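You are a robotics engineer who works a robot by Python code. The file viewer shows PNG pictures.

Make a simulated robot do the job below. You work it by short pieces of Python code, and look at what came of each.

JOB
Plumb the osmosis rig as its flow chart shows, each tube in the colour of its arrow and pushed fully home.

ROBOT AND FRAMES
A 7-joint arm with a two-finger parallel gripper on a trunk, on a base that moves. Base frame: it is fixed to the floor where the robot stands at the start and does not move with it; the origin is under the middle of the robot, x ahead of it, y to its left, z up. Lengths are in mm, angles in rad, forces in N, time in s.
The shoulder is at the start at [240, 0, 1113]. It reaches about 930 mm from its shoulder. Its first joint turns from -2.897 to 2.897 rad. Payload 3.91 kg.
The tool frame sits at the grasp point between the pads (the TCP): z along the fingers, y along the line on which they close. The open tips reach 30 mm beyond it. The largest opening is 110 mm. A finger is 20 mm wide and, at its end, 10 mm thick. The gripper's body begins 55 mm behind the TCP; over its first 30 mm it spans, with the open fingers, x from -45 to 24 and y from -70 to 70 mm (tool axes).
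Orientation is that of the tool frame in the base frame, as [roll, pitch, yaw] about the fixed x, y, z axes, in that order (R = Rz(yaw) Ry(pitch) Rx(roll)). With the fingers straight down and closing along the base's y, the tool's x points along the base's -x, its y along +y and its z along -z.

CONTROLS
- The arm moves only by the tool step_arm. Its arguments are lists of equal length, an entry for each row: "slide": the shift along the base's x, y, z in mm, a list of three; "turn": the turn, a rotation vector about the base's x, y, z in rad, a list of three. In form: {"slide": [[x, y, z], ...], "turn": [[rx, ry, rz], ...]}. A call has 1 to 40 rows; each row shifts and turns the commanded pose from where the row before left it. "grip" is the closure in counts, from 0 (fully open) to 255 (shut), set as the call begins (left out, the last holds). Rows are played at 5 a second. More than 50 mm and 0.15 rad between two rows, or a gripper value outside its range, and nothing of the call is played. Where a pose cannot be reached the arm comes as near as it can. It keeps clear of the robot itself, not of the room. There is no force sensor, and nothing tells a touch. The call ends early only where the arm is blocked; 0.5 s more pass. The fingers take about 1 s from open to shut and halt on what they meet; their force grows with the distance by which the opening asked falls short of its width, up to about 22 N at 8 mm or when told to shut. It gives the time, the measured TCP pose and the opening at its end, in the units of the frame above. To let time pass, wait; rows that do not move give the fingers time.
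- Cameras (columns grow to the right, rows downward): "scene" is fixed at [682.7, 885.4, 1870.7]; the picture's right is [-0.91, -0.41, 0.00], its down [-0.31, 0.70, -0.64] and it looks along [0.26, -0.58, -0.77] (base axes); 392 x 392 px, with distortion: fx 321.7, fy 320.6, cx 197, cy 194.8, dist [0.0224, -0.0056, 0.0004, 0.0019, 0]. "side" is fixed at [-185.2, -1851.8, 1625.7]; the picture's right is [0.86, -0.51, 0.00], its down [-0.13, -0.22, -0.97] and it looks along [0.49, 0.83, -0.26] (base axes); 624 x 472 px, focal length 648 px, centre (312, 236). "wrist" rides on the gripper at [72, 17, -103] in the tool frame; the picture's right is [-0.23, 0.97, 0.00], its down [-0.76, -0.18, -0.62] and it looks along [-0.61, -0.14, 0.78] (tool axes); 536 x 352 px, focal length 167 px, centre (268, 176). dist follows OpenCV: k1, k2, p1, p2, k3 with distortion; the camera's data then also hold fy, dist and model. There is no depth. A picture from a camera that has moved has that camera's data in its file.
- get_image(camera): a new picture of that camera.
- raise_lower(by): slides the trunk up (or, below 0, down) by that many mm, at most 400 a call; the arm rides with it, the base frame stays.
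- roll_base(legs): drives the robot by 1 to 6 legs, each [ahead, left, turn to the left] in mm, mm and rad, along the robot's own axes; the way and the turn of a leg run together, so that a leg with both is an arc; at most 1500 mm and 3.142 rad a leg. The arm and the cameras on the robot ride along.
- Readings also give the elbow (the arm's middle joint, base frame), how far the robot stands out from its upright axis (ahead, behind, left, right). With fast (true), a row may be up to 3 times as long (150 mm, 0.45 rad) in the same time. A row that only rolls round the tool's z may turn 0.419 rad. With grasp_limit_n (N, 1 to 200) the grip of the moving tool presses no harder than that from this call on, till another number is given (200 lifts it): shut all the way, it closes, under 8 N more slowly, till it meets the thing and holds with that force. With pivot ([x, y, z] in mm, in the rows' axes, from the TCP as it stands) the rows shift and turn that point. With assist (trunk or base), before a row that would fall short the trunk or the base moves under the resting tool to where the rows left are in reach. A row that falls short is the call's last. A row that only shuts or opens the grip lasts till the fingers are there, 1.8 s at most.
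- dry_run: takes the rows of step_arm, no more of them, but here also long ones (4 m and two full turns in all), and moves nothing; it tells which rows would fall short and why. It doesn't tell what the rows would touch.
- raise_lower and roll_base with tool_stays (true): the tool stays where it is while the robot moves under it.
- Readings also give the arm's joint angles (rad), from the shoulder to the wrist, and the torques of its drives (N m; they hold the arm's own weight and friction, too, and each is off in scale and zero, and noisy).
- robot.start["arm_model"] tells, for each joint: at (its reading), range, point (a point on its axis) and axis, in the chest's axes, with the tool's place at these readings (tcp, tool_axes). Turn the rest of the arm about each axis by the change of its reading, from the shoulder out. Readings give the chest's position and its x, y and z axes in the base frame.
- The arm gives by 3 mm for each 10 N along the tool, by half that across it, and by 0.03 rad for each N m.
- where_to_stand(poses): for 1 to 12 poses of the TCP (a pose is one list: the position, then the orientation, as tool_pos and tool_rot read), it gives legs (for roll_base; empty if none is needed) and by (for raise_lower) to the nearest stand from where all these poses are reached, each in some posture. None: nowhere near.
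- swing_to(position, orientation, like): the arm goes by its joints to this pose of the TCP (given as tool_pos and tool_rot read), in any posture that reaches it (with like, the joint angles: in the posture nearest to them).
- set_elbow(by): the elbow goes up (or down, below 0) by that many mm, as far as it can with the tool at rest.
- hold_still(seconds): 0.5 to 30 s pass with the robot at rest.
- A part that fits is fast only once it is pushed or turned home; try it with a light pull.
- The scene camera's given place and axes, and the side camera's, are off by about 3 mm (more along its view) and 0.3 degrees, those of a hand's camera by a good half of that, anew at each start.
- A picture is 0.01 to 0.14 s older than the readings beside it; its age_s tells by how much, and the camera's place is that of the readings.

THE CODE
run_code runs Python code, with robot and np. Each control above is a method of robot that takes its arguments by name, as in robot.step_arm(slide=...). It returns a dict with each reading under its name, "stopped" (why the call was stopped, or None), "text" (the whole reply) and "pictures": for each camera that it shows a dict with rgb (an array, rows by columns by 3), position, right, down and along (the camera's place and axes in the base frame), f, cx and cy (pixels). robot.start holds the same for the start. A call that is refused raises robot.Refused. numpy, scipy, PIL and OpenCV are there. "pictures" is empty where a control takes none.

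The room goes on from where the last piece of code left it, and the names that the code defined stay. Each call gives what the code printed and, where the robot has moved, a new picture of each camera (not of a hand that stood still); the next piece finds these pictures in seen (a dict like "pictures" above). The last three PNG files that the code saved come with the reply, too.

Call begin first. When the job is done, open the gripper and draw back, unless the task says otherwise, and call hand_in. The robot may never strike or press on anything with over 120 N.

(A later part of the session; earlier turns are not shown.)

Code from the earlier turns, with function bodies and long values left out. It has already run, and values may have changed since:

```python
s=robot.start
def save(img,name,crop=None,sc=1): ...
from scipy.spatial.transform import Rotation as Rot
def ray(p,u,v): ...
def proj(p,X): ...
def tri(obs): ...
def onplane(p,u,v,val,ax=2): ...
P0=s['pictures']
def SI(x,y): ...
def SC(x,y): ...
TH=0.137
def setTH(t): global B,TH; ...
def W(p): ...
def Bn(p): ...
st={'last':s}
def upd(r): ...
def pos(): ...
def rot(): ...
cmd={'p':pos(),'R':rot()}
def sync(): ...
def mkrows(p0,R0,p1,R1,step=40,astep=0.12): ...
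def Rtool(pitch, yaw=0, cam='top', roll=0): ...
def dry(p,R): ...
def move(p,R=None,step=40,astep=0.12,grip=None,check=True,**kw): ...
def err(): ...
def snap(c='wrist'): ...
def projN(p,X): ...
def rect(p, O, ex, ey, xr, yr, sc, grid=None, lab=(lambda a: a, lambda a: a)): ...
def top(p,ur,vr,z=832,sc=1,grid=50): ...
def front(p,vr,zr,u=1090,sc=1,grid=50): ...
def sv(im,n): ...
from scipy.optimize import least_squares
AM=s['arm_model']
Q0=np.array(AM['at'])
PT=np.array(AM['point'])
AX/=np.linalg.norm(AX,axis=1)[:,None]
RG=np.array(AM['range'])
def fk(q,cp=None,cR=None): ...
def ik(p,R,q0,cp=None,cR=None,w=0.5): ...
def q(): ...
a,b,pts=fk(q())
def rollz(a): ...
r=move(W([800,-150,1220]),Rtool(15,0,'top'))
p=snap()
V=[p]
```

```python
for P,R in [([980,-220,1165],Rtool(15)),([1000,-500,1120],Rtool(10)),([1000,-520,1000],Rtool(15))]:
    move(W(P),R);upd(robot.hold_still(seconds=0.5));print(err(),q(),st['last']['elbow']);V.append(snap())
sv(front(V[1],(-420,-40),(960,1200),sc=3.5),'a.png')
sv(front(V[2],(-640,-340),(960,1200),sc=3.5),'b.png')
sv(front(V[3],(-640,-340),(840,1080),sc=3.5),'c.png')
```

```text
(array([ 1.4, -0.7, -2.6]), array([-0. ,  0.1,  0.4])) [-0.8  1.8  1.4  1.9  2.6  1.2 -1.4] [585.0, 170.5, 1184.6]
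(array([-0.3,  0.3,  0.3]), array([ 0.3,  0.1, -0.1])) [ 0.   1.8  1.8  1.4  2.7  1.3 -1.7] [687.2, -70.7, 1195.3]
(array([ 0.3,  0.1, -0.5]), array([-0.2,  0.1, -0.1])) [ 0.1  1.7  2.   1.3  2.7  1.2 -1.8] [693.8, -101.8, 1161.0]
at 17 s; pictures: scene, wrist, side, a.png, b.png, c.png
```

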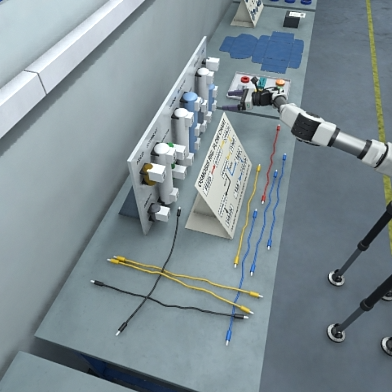

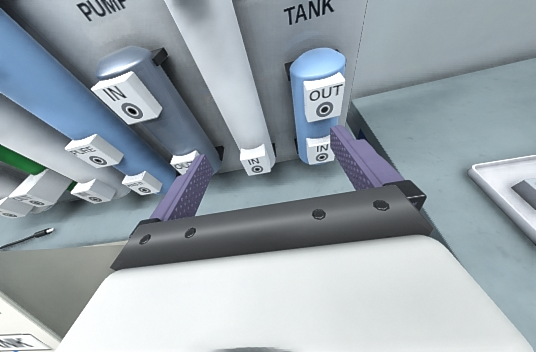

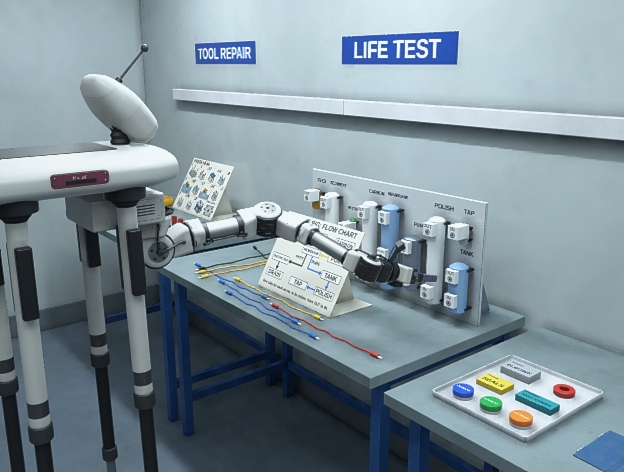

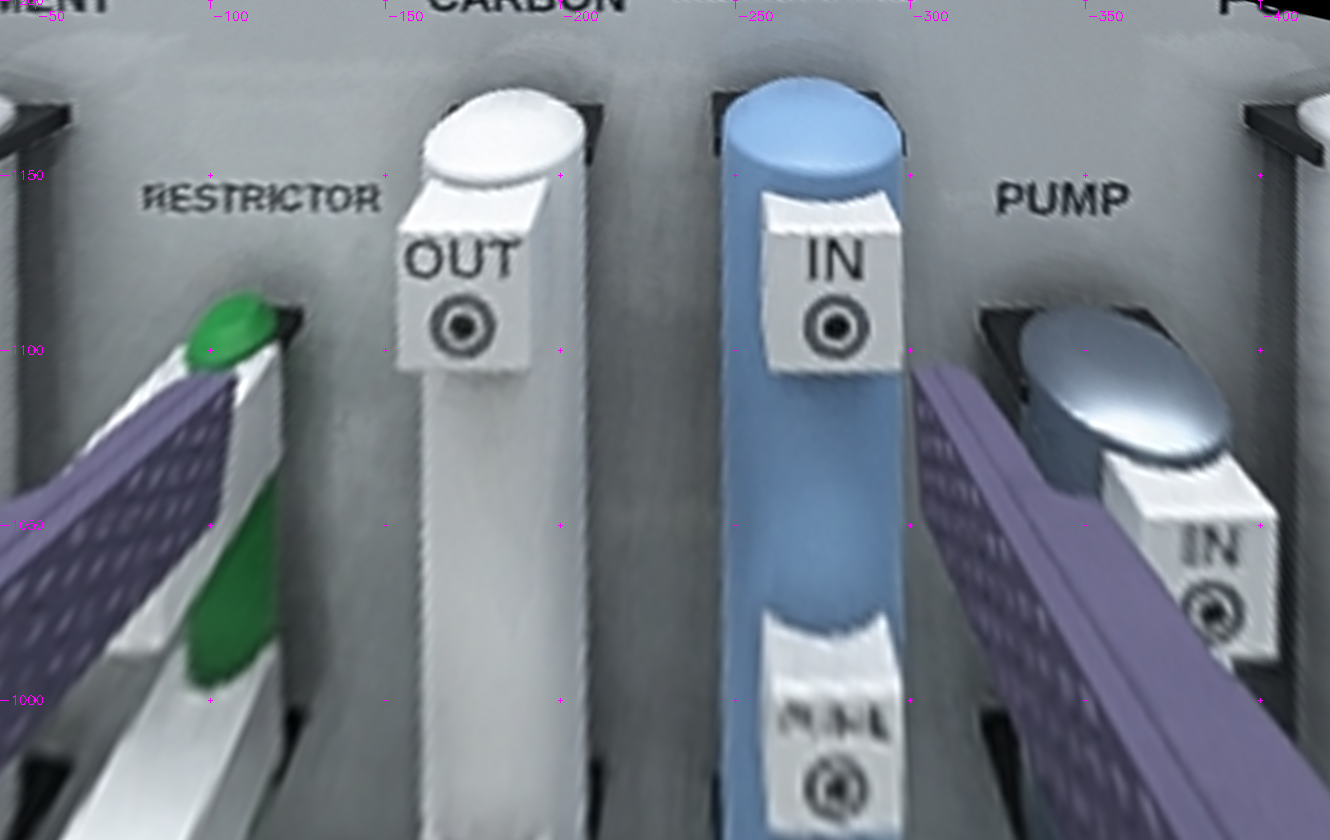

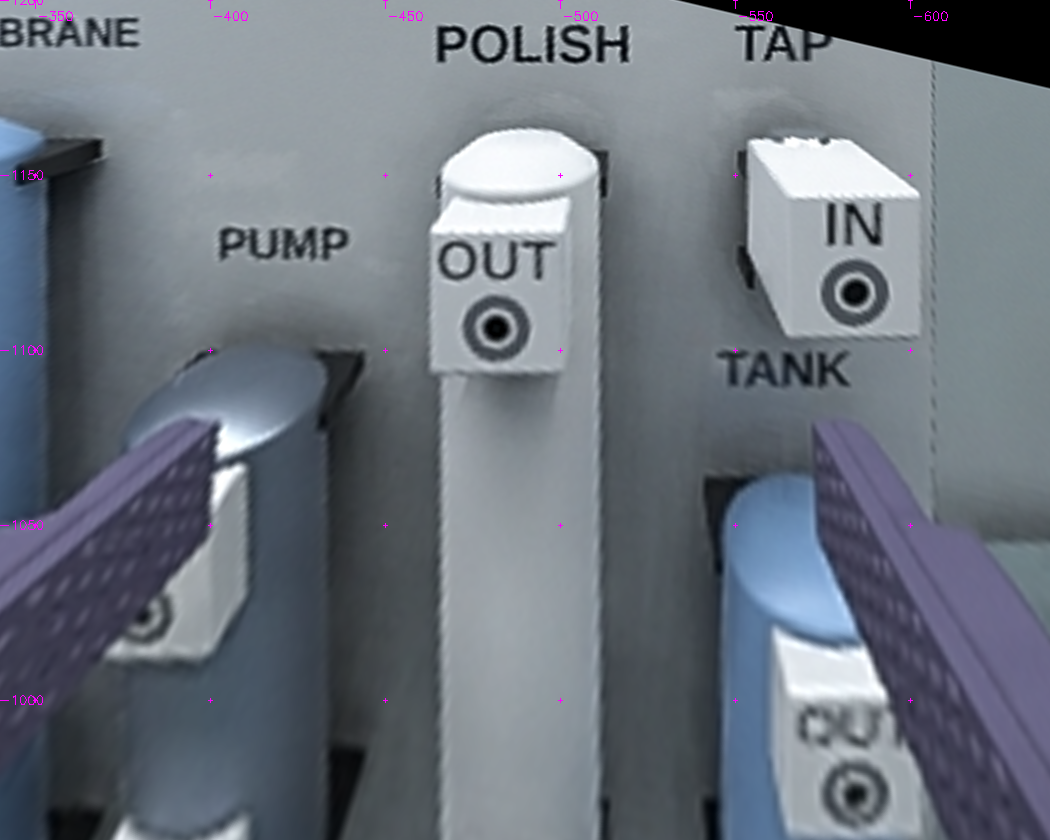

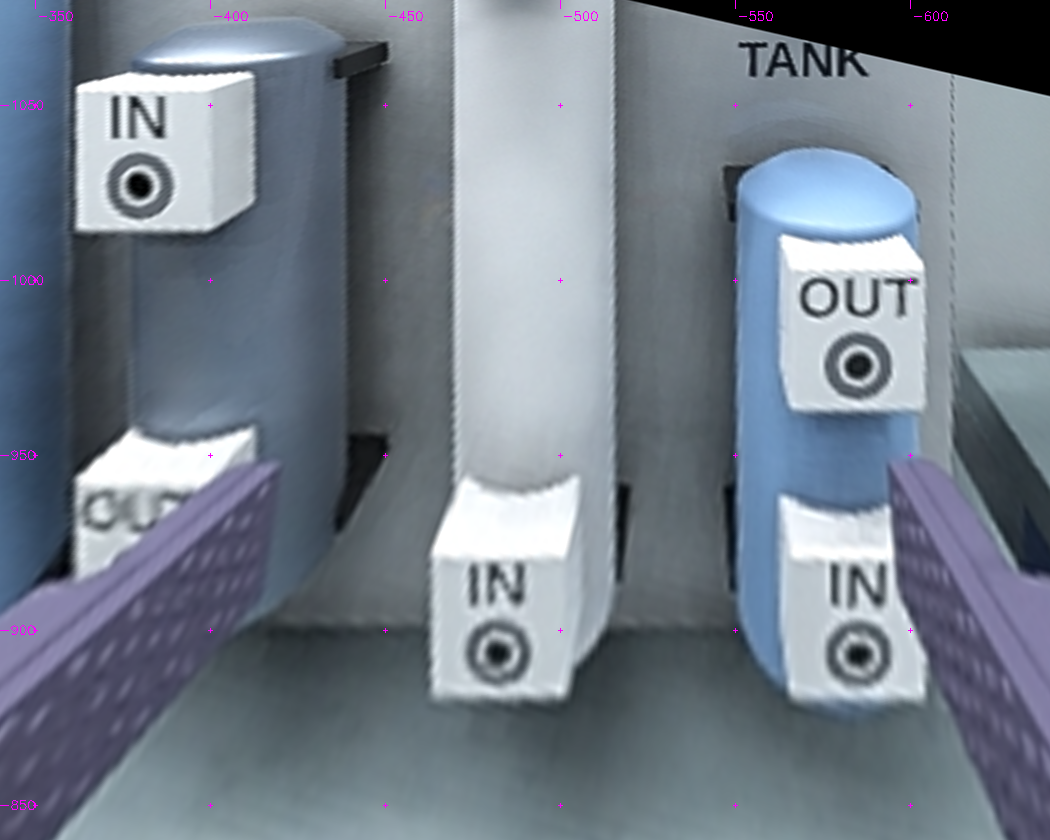

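```python
np.set_printoptions(precision=2)
move(W([940,-540,1020]),Rtool(15,35));upd(robot.hold_still(seconds=0.5));V.append(snap());print(q())
save(V[-1],'a.png',None,2.5)
move(W([940,-540,1200]),Rtool(30,10))
move(W([930,-100,1200]),Rtool(50,0));upd(robot.hold_still(seconds=0.5));V.append(snap());print(q())
save(V[-1],'b.png',None,2.5)
```

```text
[ 0.52  1.67  2.    0.75  2.44  1.74 -1.84]
[-0.9   1.77  1.11  1.66  1.82  1.51 -0.77]
at 24 s; pictures: scene, wrist, side, a.png, b.png
```

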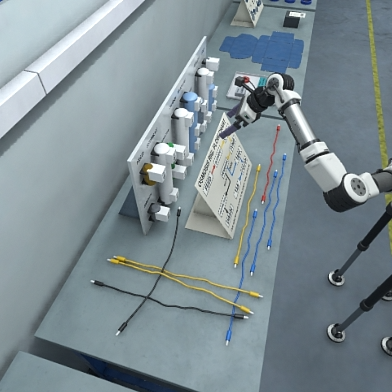

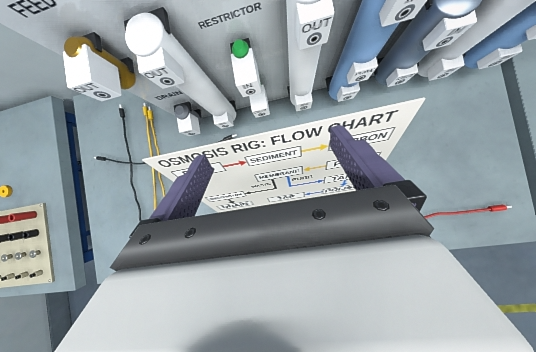

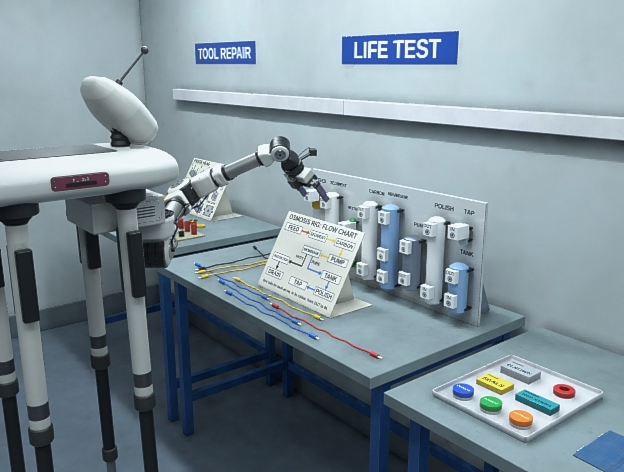

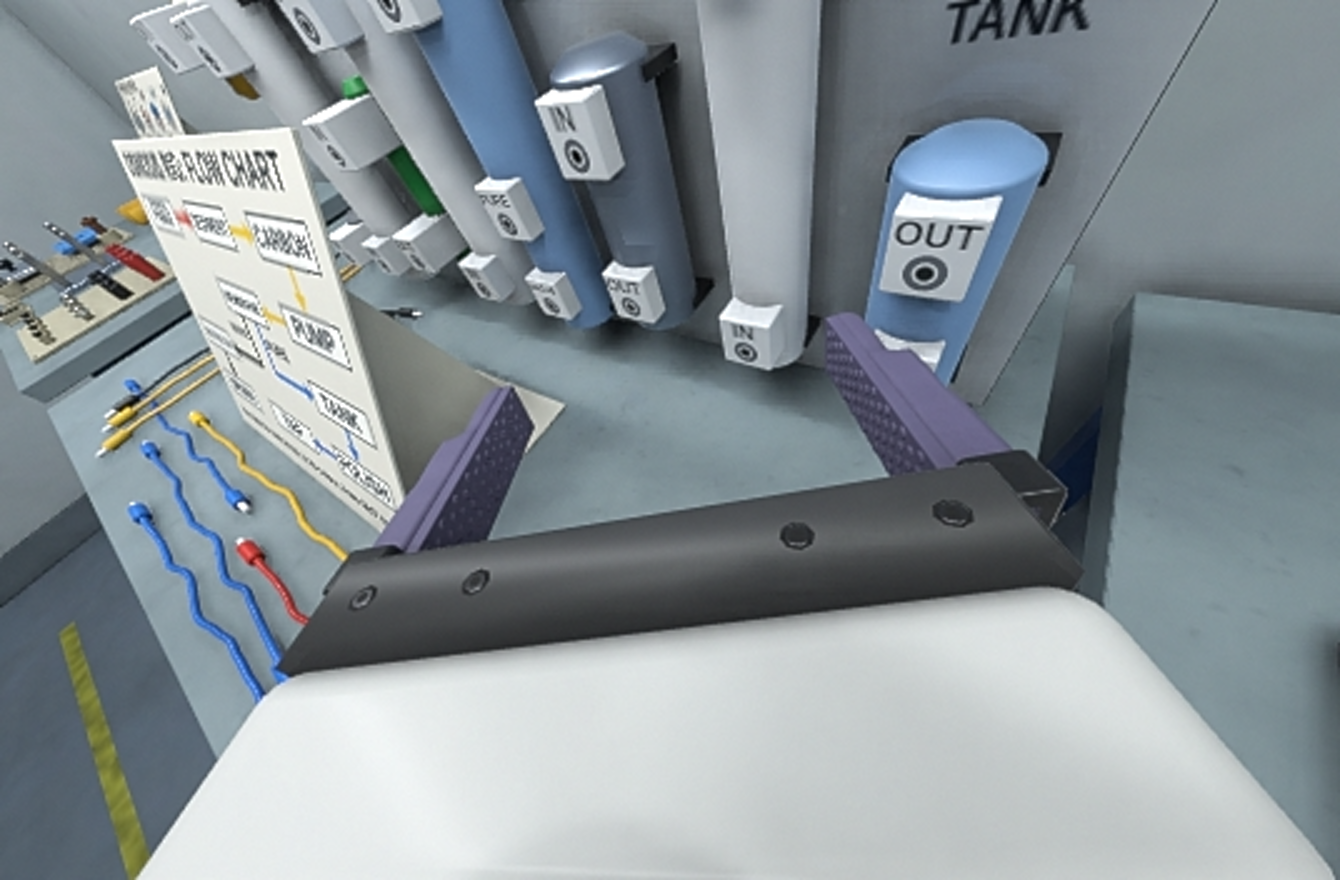

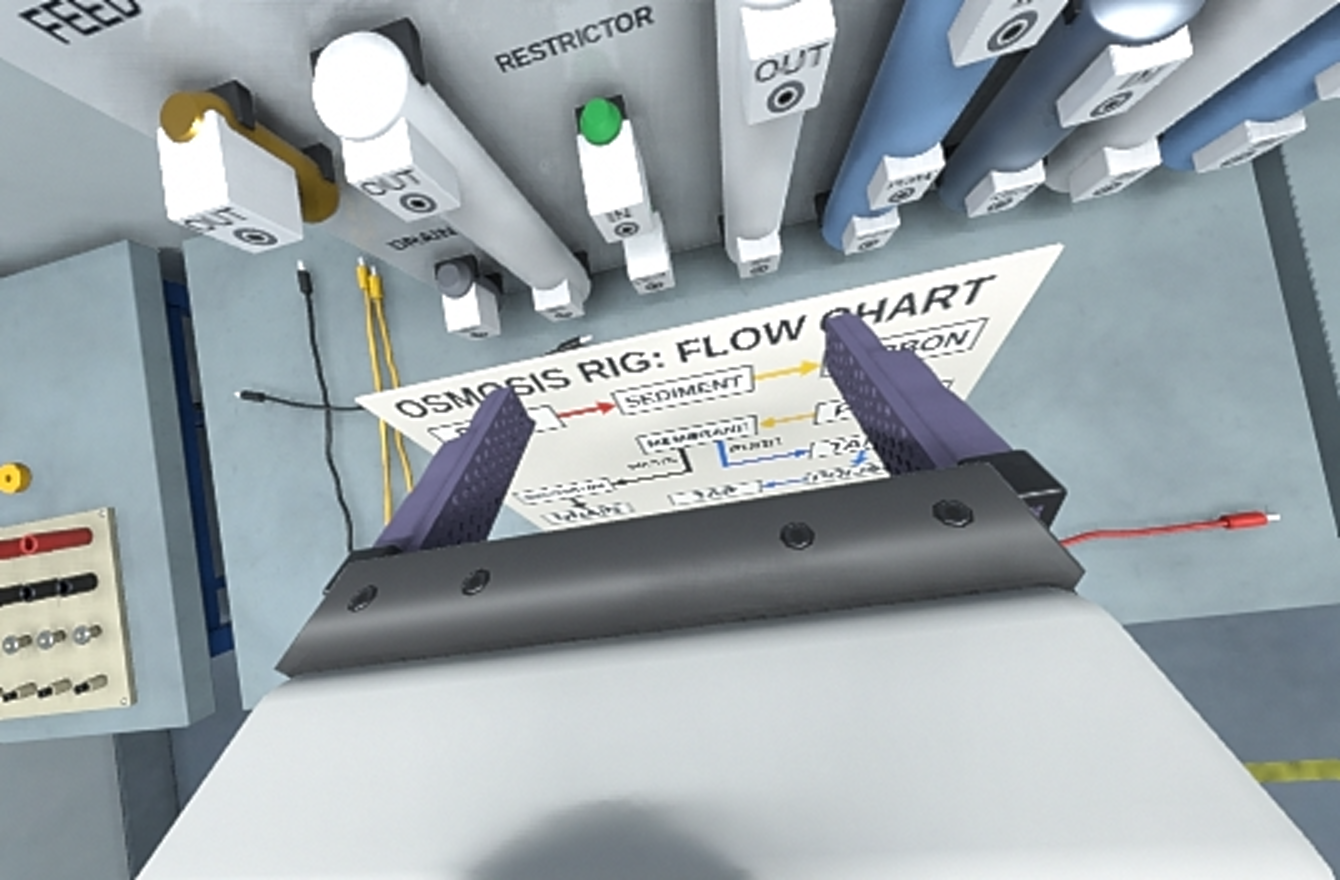

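```python
def o25(p,x,y): return (p,x/2.5-0.3,y/2.5-0.3)
for ob in [[o25(V[0],408,403),o25(V[5],355,398),o25(V[4],112,141)],[o25(V[0],882,304),o25(V[5],1062,243),o25(V[4],294,128)]]:
    X,e=tri(ob);print(Bn(X),e)
print(Bn(onplane(*o25(V[4],565,403),825)))
def Rz_x(z,x):
    z=np.array(z,float);z/=np.linalg.norm(z);x=np.array(x,float);x-=z*(x@z);x/=np.linalg.norm(x)
    return B@np.stack([x,np.cross(z,x),z],1)
a=np.radians(29)
for x in ([0,1,0],[0,-1,0]):
    R=Rz_x([-np.sin(a),0,-np.cos(a)],x)
    P=W([990,-82,1082])
    print(dry(P,R)); print(robot.where_to_stand(poses=[list(P)+list(Rot.from_matrix(R).as_euler('xyz'))])['text'])
    for du in (0,100,200):
        cp=np.array(st['last']['chest position'])+W([du,0,50]);cR=np.array(st['last']['chest axes']).T
        qq,e=ik(P,R,q(),cp,cR);print(du,qq,e,Bn(fk(qq,cp,cR)[2][3]))
```

```text
[ 992.34  122.14 1082.96] [0.6, 1.5, 2.0]
[ 990.82 -299.31 1083.12] [0.3, 1.2, 1.5]
[1030.34 -302.3   825.  ]
would fall short: row 6, 7 (row 6: joint 6 at its end (1 is at the shoulder); short by 17.0 mm and 0.244 rad; no clear posture reaches the last pose from here; it does with the base 200.0 mm ahead and 0.0 to the left; with assist the robot looks for a place from which the rows are in reach)
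legs: [[225.0, 0.0, 0.0]]
by: 0.0
0 [-0.17  1.87  2.52  0.38  0.58  1.96 -1.62] 49.64840852574432 [ 671.9   -89.31 1237.93]
100 [-0.48  1.94  2.01  0.91  0.85  1.96 -1.91] 0.006720586093981322 [ 737.57    0.66 1276.57]
200 [-0.84  1.85  1.61  1.48  0.98  1.96 -2.26] 0.0017812169723654884 [ 779.14  103.92 1257.38]
would fall short: row 6, 7 (row 6: joint 6 at its end (1 is at the shoulder); short by 19.0 mm and 0.279 rad; no clear posture reaches the last pose from here; it does with the base 200.0 mm ahead and 0.0 to the left; with assist the robot looks for a place from which the rows are in reach)
legs: [[225.0, 0.0, 0.0]]
by: 0.0
0 [-0.17  1.87  2.52  0.38  0.58  1.96  1.53] 49.6665406153922 [ 671.91  -89.31 1237.91]
100 [-0.48  1.94  2.01  0.91  0.85  1.96  1.23] 0.012783249730737896 [ 737.58    0.65 1276.55]
200 [-0.84  1.85  1.61  1.48  0.98  1.96  0.88] 0.0037638535360153104 [ 779.15  103.92 1257.37]
at 24 s; pictures: scene, wrist, side
```

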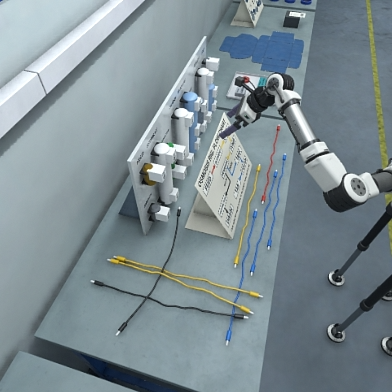

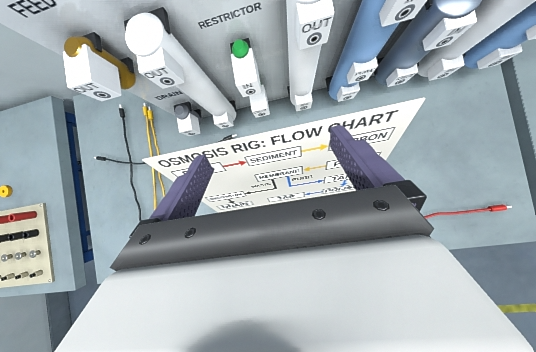

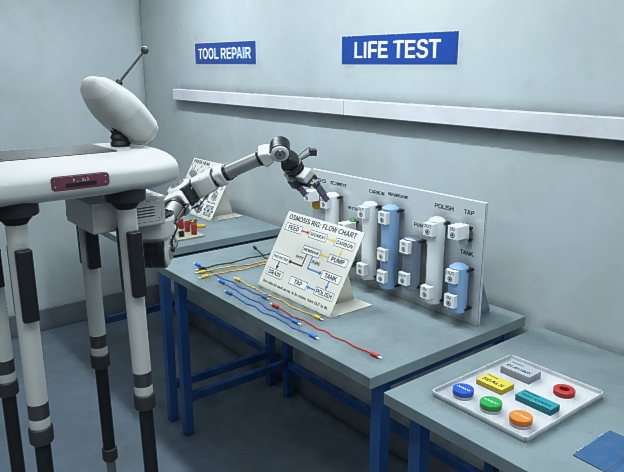

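```python
def grip(g,n=1,**kw):
    r=upd(robot.step_arm(slide=[[0,0,0]]*n,turn=[[0,0,0]]*n,grip=int(g),**kw));return r['gripper_width']
def gw(w): return int(round(255*(1-w/110)))
def base(): 
    x,y,h=st['last']['robot x, y, heading'];b=Bn([x,y,0]);return b[0],b[1],h-TH
def basego(u,v,stay=False):
    bu,bv,h=base();d=Rot.from_euler('z',-h).apply([u-bu,v-bv,0])
    r=upd(robot.roll_base(legs=[[float(d[0]),float(d[1]),0]],tool_stays=stay));sync();return r
move(W([880,-88,1230]),Rtool(80,0),grip=gw(45))
r=upd(robot.raise_lower(by=45,tool_stays=True));sync()
basego(270,-130,True)
print(st['last']['text'])
a=np.radians(30);zc=np.array([-np.sin(a),0,-np.cos(a)]);E=np.array([991.5,-88.5,1083])
for x in ([0,1,0],[0,-1,0]):
    R=Rz_x(zc,x);print(dry(W(E-zc*60),R))
```

```text
time: 31.3
tool_pos: [885.7, 35.6, 1230.2]
tool_rot: [3.138, -0.175, 0.137]
gripper_width: 45.0
joint angles: [-1.21, 1.82, 0.916, 2.061, 1.157, 1.894, -1.0]
joint torques: [1.81, 12.74, -4.11, -3.56, 0.04, 0.19, 0.21]
elbow: [630.2, 270.1, 1268.7]
trunk travel left (down, up): [-673.0, 9.0]
robot x, y, heading: [293.8, -96.0, 0.136]
stands out: [686.0, 340.0, 379.0, 340.0]
chest position: [430.7, -75.4, 1156.4]
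chest axes: [[0.9903, 0.1387, -0.0002], [-0.1387, 0.9903, 0.0], [0.0002, 0.0, 1.0]]
every row is in reach
every row is in reach
at 31 s; pictures: scene, wrist, side
```

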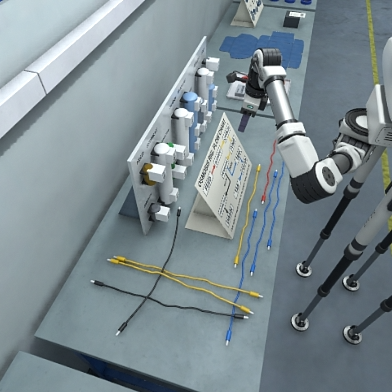

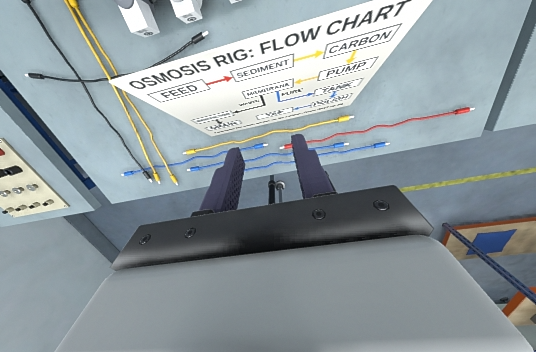

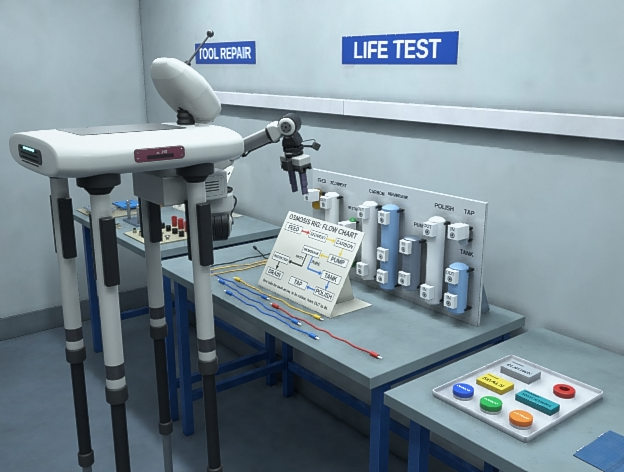

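```python
RC=Rz_x(zc,[0,-1,0])
move(W([900,-88,1220]),Rz_x([0,0,-1],[0,-1,0]))
move(W([960,-88,1190]),RC)
move(W(E-zc*50),RC,step=25);upd(robot.hold_still(seconds=0.5));print(err(),q(),st['last']['joint torques'])
p=snap();save(p,'a.png',None,2.5)
save(snap('side'),'b.png',(200,100,440,330),4)
```

```text
(array([ 0.1 , -1.78, -2.1 ]), array([0.06, 0.06, 0.1 ])) [-0.71  1.99  1.75  1.26  0.85  1.99  1.01] [1.7, 18.68, -4.88, -2.34, -0.19, 0.59, 0.22]
at 38 s; pictures: scene, wrist, side, a.png, b.png
```

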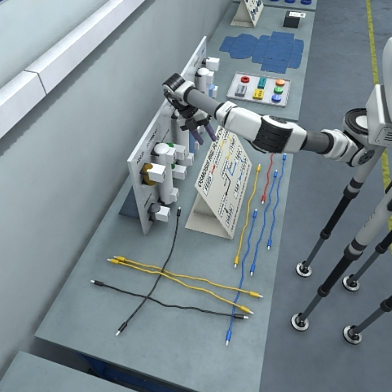

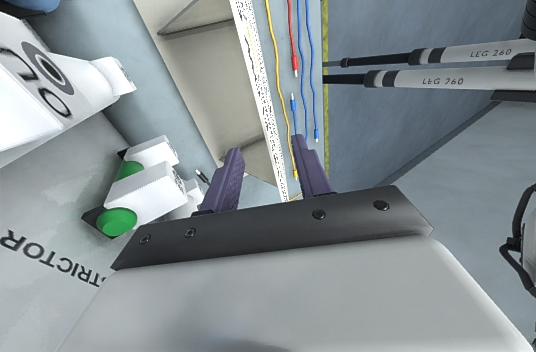

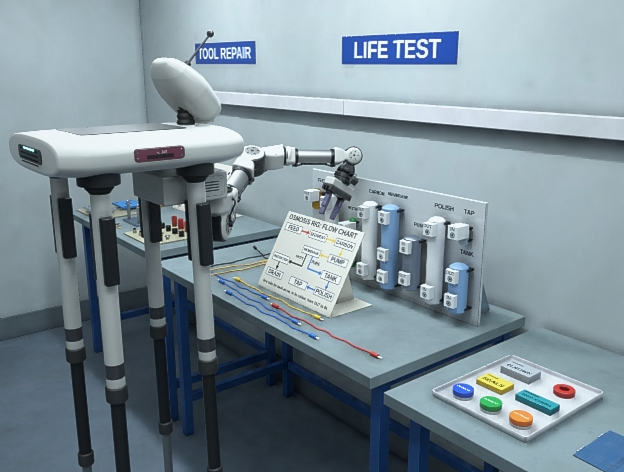

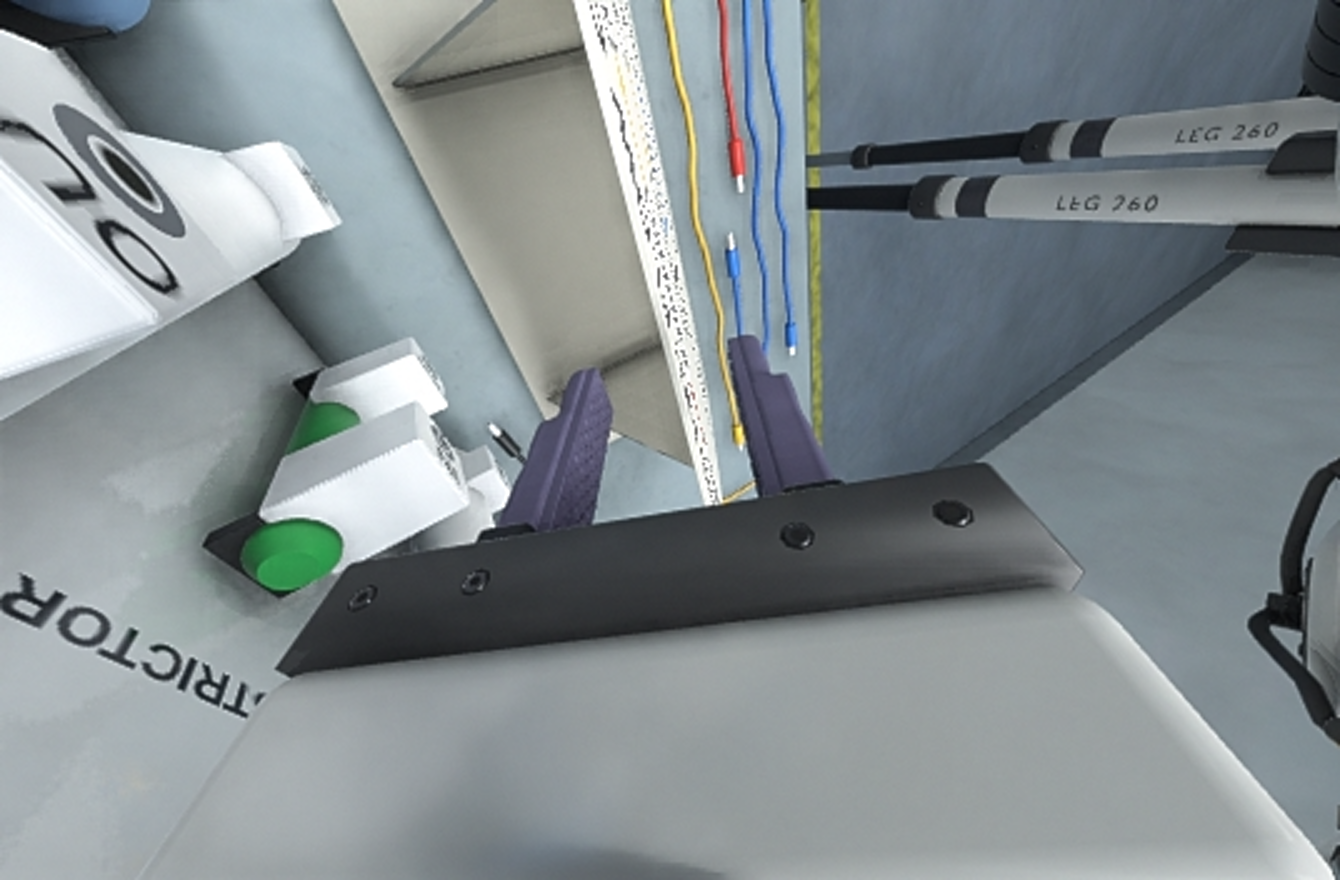

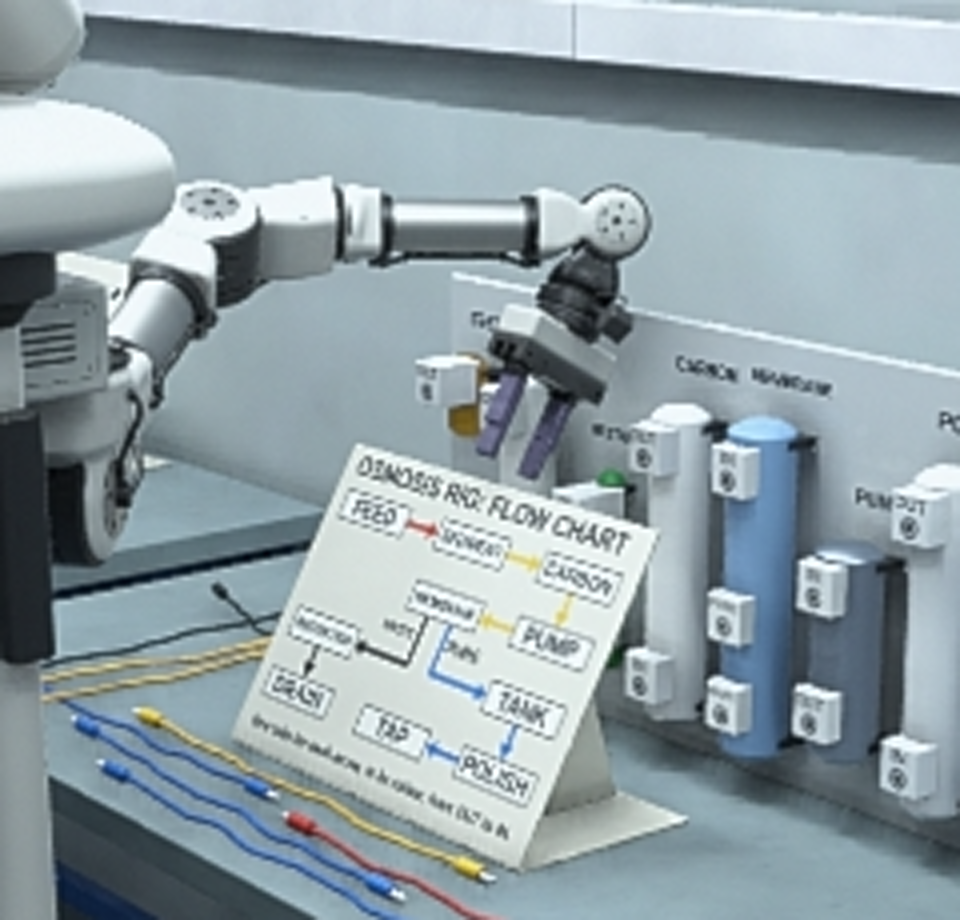

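```python
def intool(p,u,v,val,ax):
    o,d=ray(p,u,v);o=p['tR'].T@(o-p['tp']);d=p['tR'].T@d
    return o+d*(val-o[ax])/d[ax]
for xy in [(575,0),(590,0),(703,503),(712,503)]:
    print(intool(*o25(p,*xy),48,2))
```

```text
[100.31   0.05  48.  ]
[99.44  3.76 48.  ]
[-89.2  -2.   48. ]
[-90.3    2.63  48.  ]
at 38 s; pictures: none, as the robot has not moved
```

```python
P=cmd['p']+RC@np.array([0,1.2,60])
move(P,RC,step=15);upd(robot.hold_still(seconds=0.5));print(err(),st['last']['joint torques'])
sc0=snap('scene');sd0=snap('side');w0=snap()
print(grip(255,8));print(err(),st['last']['joint torques'])
for k in range(3):
    move(cmd['p']+[0,0,4],step=2);print(err(),st['last']['joint torques'],st['last']['gripper_width'])
w1=snap();sd1=snap('side')
sv(np.vstack([w0['rgb'],w1['rgb']]),'a.png')
save(np.hstack([sd0['rgb'][180:330,250:390],sd1['rgb'][180:330,250:390]]),'b.png',None,4)
```

```text
(array([ 0.3 , -3.59, -0.54]), array([0.06, 0.06, 0.1 ])) [1.92, 17.41, -4.7, -2.61, -0.32, 0.63, 0.2]
2.7
(array([ 0.31, -3.49, -1.04]), array([-0.17, -0.  ,  0.1 ])) [1.94, 17.59, -5.23, -2.67, -0.41, 0.72, 0.17]
(array([ 1.7 , -1.46, -2.14]), array([ 0.06, -0.17,  0.05])) [1.7, 18.41, -5.0, -3.18, -0.49, 0.93, 0.24] 2.7
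(array([-0.14, -1.61, -0.44]), array([ 0.06, -0.17,  0.05])) [1.55, 18.13, -5.36, -3.23, -0.52, 0.83, 0.23] 2.7
(array([ 1.9 , -0.78,  0.36]), array([ 0.06, -0.17,  0.05])) [1.04, 18.18, -5.25, -2.46, -0.54, 0.87, 0.14] 2.7
at 44 s; pictures: scene, wrist, side, a.png, b.png
```

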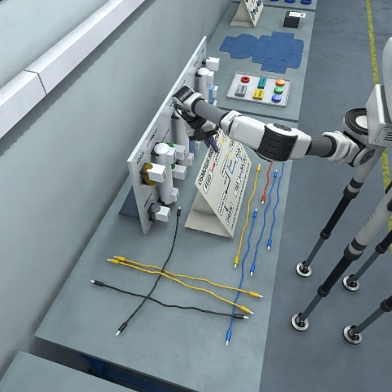

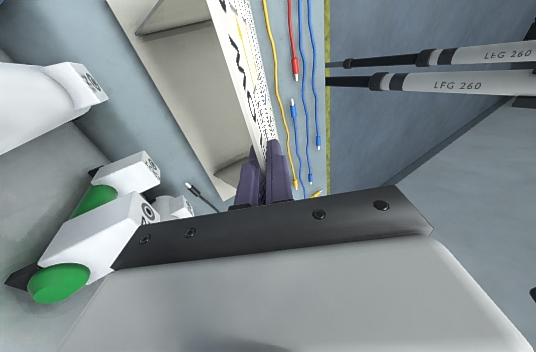

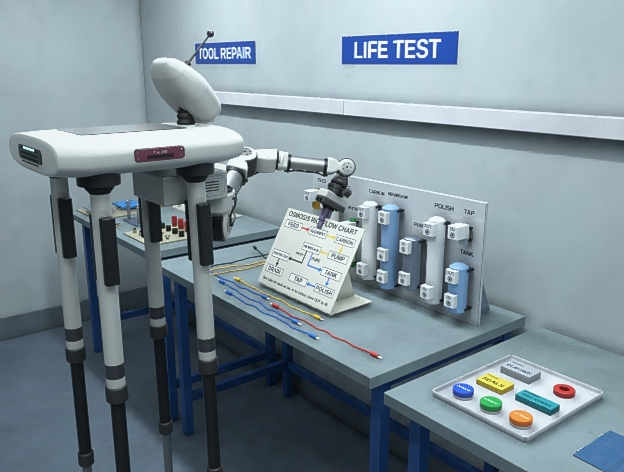

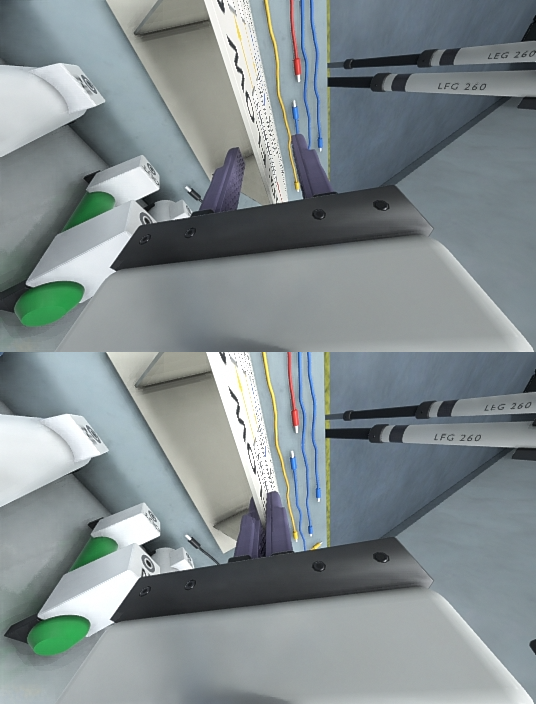

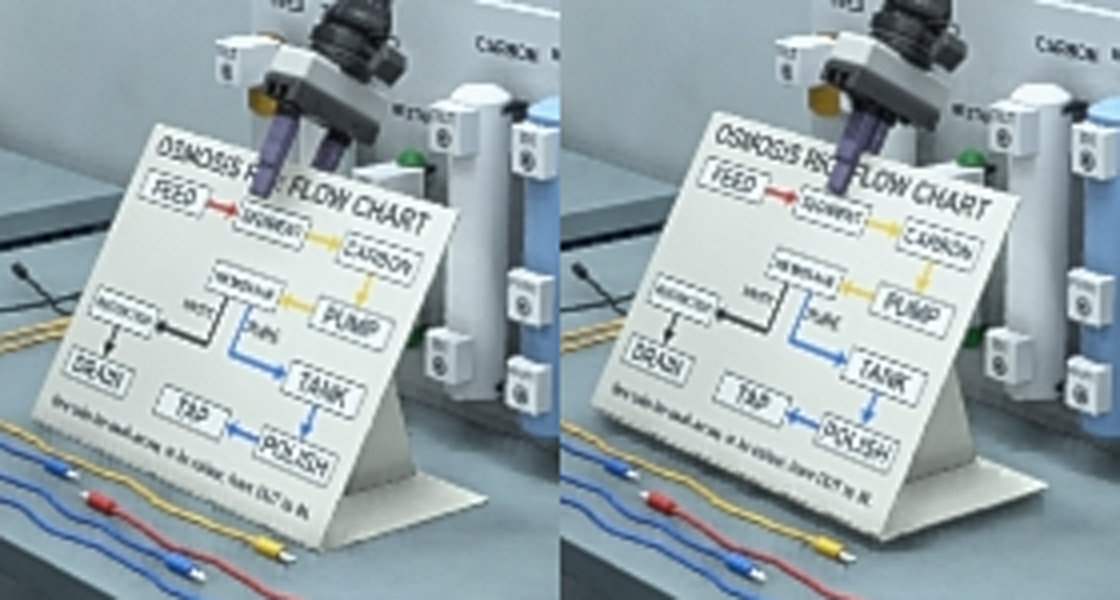

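```python
CH_P=P.copy();CH_R=RC.copy();print(Bn(CH_P))
move(cmd['p']+W([-30,0,50]),step=15)
print(q())
basego(20,-130)
print(st['last']['text'],Bn(pos()))
```

```text
[ 985.46  -88.5  1074.94]
[-0.88  2.06  1.67  1.54  0.77  1.92  0.92]
time: 47.5
tool_pos: [708.9, 14.8, 1136.7]
tool_rot: [2.617, -0.005, -1.432]
gripper_width: 2.7
joint angles: [-0.88, 2.056, 1.674, 1.536, 0.768, 1.92, 0.916]
joint torques: [1.65, 16.62, -5.42, -3.26, -0.44, 0.76, 0.25]
elbow: [474.5, 164.7, 1325.9]
trunk travel left (down, up): [-673.0, 9.0]
robot x, y, heading: [41.3, -125.1, 0.142]
stands out: [846.0, 340.0, 340.0, 340.0]
chest position: [178.3, -104.5, 1158.4]
chest axes: [[0.9899, 0.1417, 0.0002], [-0.1417, 0.9899, 0.0001], [-0.0002, -0.0001, 1.0]] [ 704.28  -82.15 1136.7 ]
at 47 s; pictures: scene, wrist, side
```

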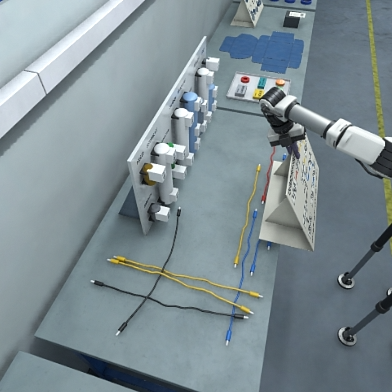

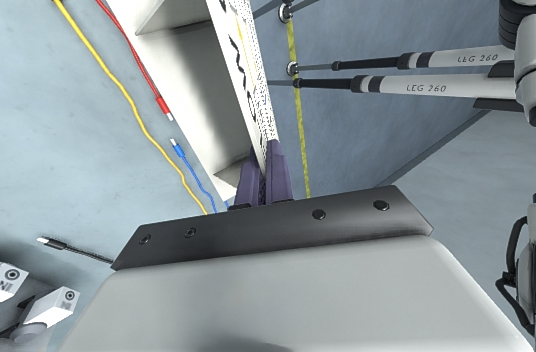

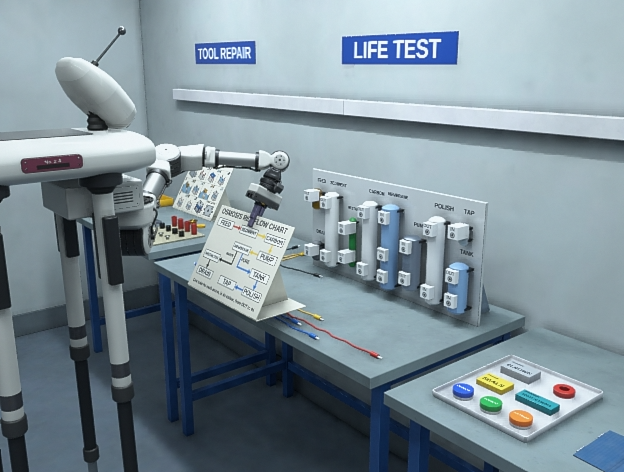

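```python
def Rz(d): return Rot.from_euler('z',d,degrees=True).as_matrix()
move(W([730,-82,1165]),Rz(90)@CH_R,astep=0.08);print(q())
move(W([780,-82,1190]),Rz(180)@CH_R,astep=0.08);print(q(),st['last']['gripper_width'])
sd=P0['side'];scn=P0['scene']
# right bench height from tray corner
print(tri([(sd,432,391),(scn,60+925/4-.4,30+203/4-.4)]))
for z in (830,840,850):
    print(z,Bn(onplane(sd,384,392,z)),Bn(onplane(scn,60+950/4,30+370/4,z)))
```

```text
[-1.22  1.93  1.41  1.72  0.74  1.41 -0.53]
[-1.15  1.89  1.22  1.94  1.54  1.41 -2.44] 2.7
(array([ 834.06, -782.54,  886.3 ]), [48.9, 48.9])
830 [ 625.27 -767.11  830.  ] [ 676.5  -661.13  830.  ]
840 [ 611.93 -780.2   840.  ] [ 677.66 -647.25  840.  ]
850 [ 598.59 -793.3   850.  ] [ 678.82 -633.36  850.  ]
at 56 s; pictures: scene, wrist, side
```

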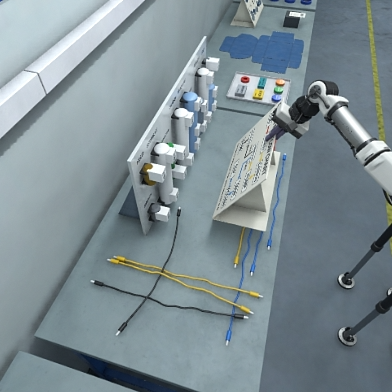

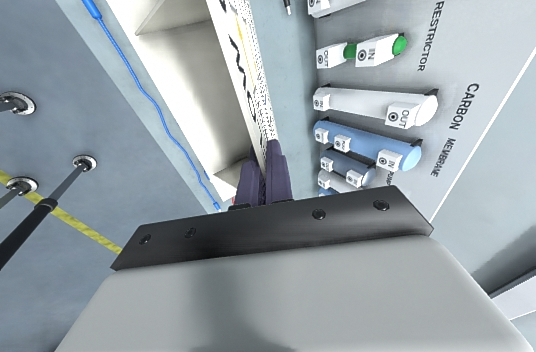

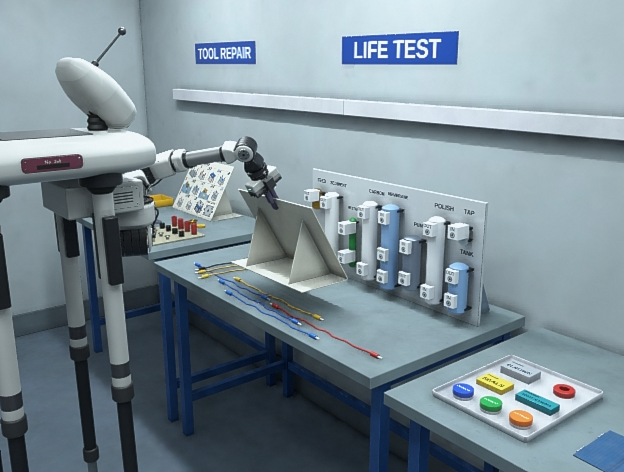

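```python
for a_,b_ in [((432,391),(903,305)),((513,355),(666,268)),((604,393),(706,168)),((527,438),(925,203)),((384,392),(950,370))]:
    X,e=tri([(sd,*a_),SC(*b_)]);print(Bn(X),e)
basego(20,-930)
print(base(),Bn(pos()))
p=snap();sv(top(p,(600,1500),(-1400,-500),z=795,sc=1.1,grid=100),'a.png')
```

```text
[ 751.19 -816.7   812.05] [0.9, 0.9]
[1090.1  -821.22  812.02] [3.7, 3.7]
[ 1087.72 -1098.7    812.16] [0.6, 0.6]
[  750.48 -1095.5    810.49] [1.8, 1.8]
[ 674.86 -717.5   791.99] [0.8, 0.8]
(np.float64(22.375021610507073), np.float64(-938.9536348552731), -0.01200000000000001) [ 777.61 -902.66 1186.2 ]
at 63 s; pictures: scene, wrist, side, a.png
```

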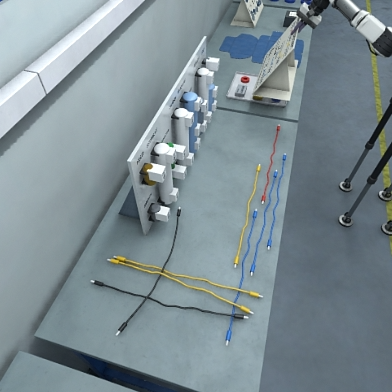

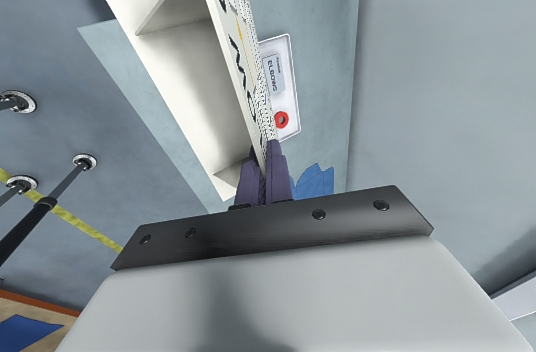

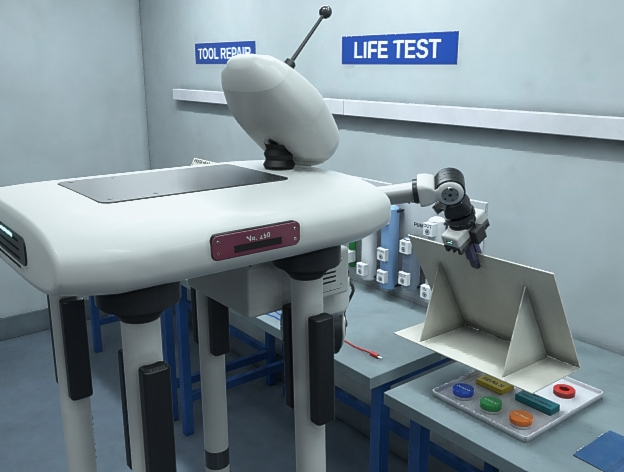

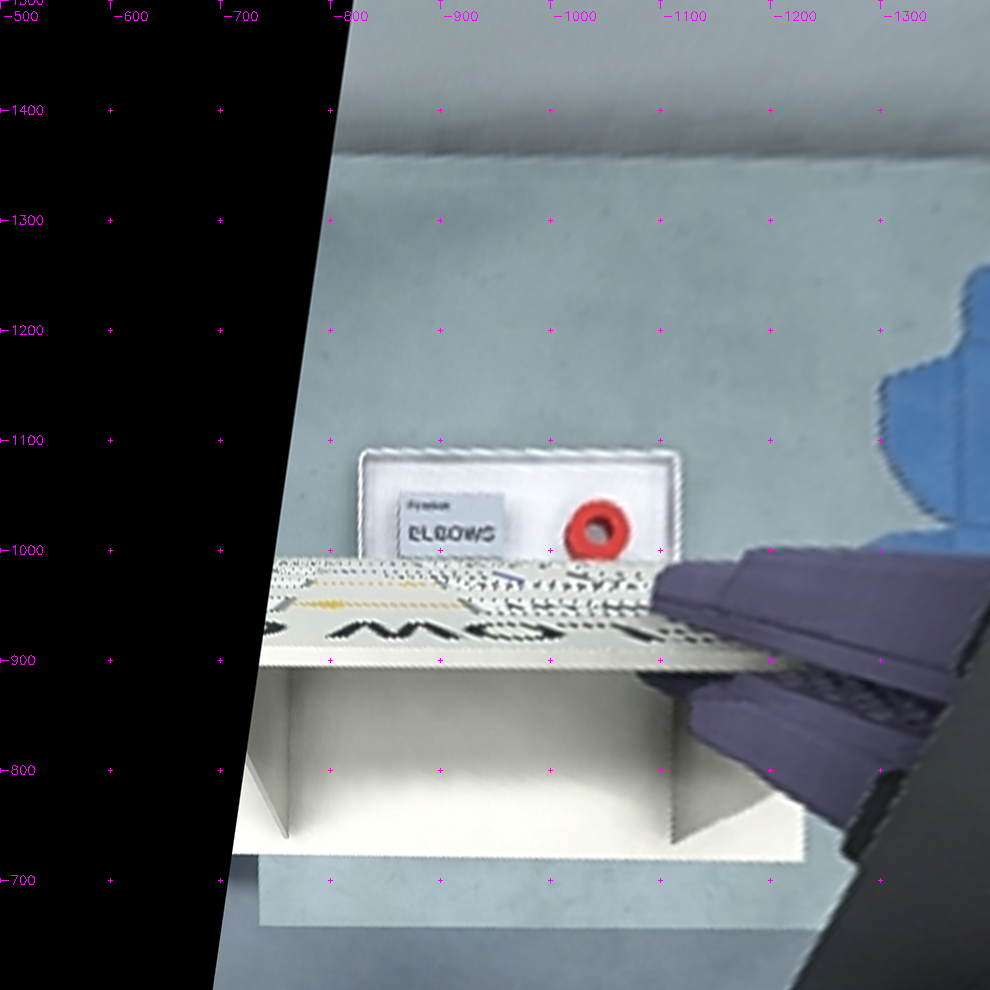

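```python
basego(240,-960)
RP=Rz(180)@CH_R
move(W([1175,-990,1150]),RP,step=25)
move(W([1175,-990,1058]),RP,step=15);upd(robot.hold_still(seconds=0.5))
ws=[]
for k in range(7):
    print(Bn(pos()),st['last']['joint torques'],st['last']['tool_rot']);ws.append(snap())
    if k<6: move(cmd['p']-[0,0,3]);
for w in ws: print(np.abs(w['rgb'][0:200,130:260].astype(float)-ws[0]['rgb'][0:200,130:260]).mean())
sv(np.hstack([w['rgb'][0:220,110:330] for w in ws]),'a.png')
```

```text
[1174.52 -989.88 1060.1 ] [1.78, 21.1, -6.42, -0.49, 0.51, -0.2, 0.18] [2.619, -0.003, 1.709]
[1174.91 -990.64 1058.8 ] [2.28, 20.32, -6.72, -0.54, 0.59, -0.18, 0.16] [2.619, -0.003, 1.709]
[1174.28 -990.86 1054.8 ] [1.3, 20.38, -6.33, -0.24, 0.64, -0.26, 0.16] [2.619, -0.003, 1.709]
[1174.25 -990.35 1054.9 ] [2.15, 18.28, -5.59, -0.45, 0.27, -0.09, 0.16] [2.617, -0.002, 1.707]
[1174.05 -990.32 1054.9 ] [1.8, 15.07, -3.61, 1.06, -0.06, 0.2, 0.09] [2.615, -0.002, 1.707]
[1173.85 -990.29 1054.9 ] [2.66, 12.04, -1.65, 0.85, -0.56, 0.59, 0.24] [2.615, -0.002, 1.707]
[1173.76 -990.99 1054.2 ] [1.89, 8.4, 0.02, 2.23, -1.0, 0.85, 0.09] [2.613, -0.004, 1.709]
0.0
5.921115384615384
7.093269230769231
9.36175641025641
4.49324358974359
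10.555641025641025
10.422679487179487
at 73 s; pictures: scene, wrist, side, a.png
```

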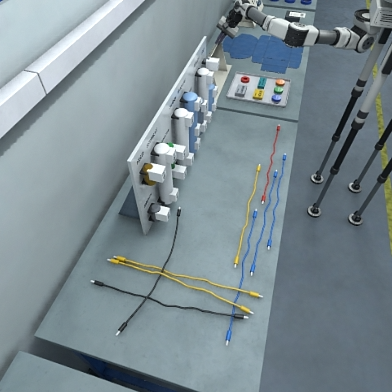

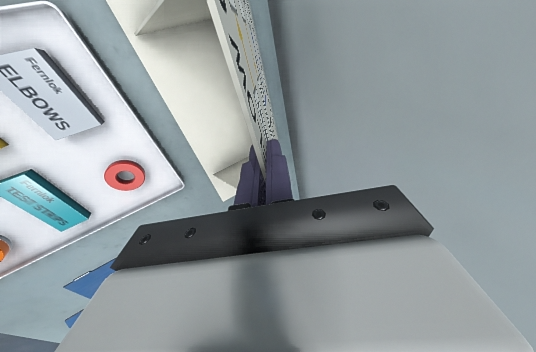

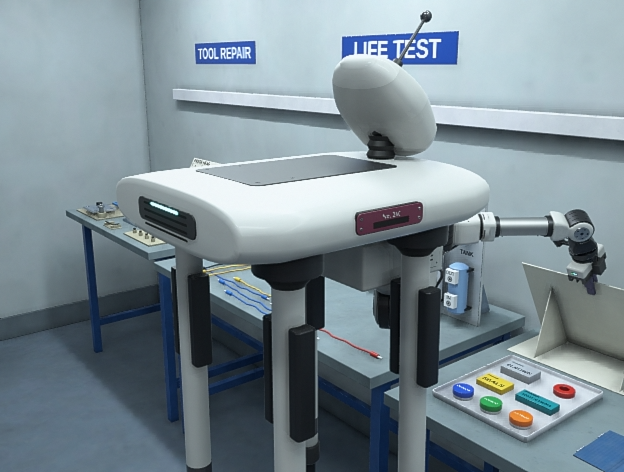

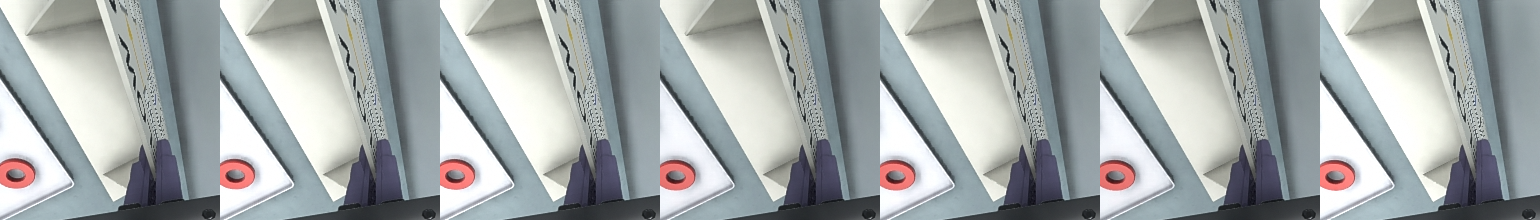

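```python
move(W([1175,-990,1053]),RP,step=5);print(Bn(pos()),st['last']['joint torques'])
PARK=pos().copy()
print(grip(gw(45),6))
move(cmd['p']-RP[:,2]*70,step=20)
p=snap();save(p,'a.png',None,1.5)
move(W([1000,-990,1200]),Rz_x([0.5,0,-0.866],[0.866,0,0.5]));print(q())
basego(170,-960)
move(W([820,-960,1200]),Rtool(45))
basego(170,-220)
print(st['last']['text'])
```

```text
[1174.47 -992.4  1054.4 ] [2.14, 20.03, -6.31, -0.96, 0.46, -0.17, 0.27]
45.1
[-0.97  1.91  1.21  1.89  1.57  1.5  -1.  ]
time: 89.7
tool_pos: [852.5, -109.7, 1199.2]
tool_rot: [-3.137, -0.788, 0.132]
gripper_width: 45.1
joint angles: [-1.312, 1.845, 1.021, 2.388, 1.714, 1.429, -1.208]
joint torques: [2.06, 10.43, -4.13, -3.92, 0.61, 0.07, 0.2]
elbow: [516.1, 167.8, 1271.5]
trunk travel left (down, up): [-672.0, 11.0]
robot x, y, heading: [202.0, -202.3, 0.126]
stands out: [686.0, 340.0, 388.0, 340.0]
chest position: [340.0, -181.0, 1156.2]
chest axes: [[0.9923, 0.1237, 0.0], [-0.1237, 0.9923, -0.0006], [-0.0001, 0.0006, 1.0]]
at 90 s; pictures: scene, wrist, side, a.png
```

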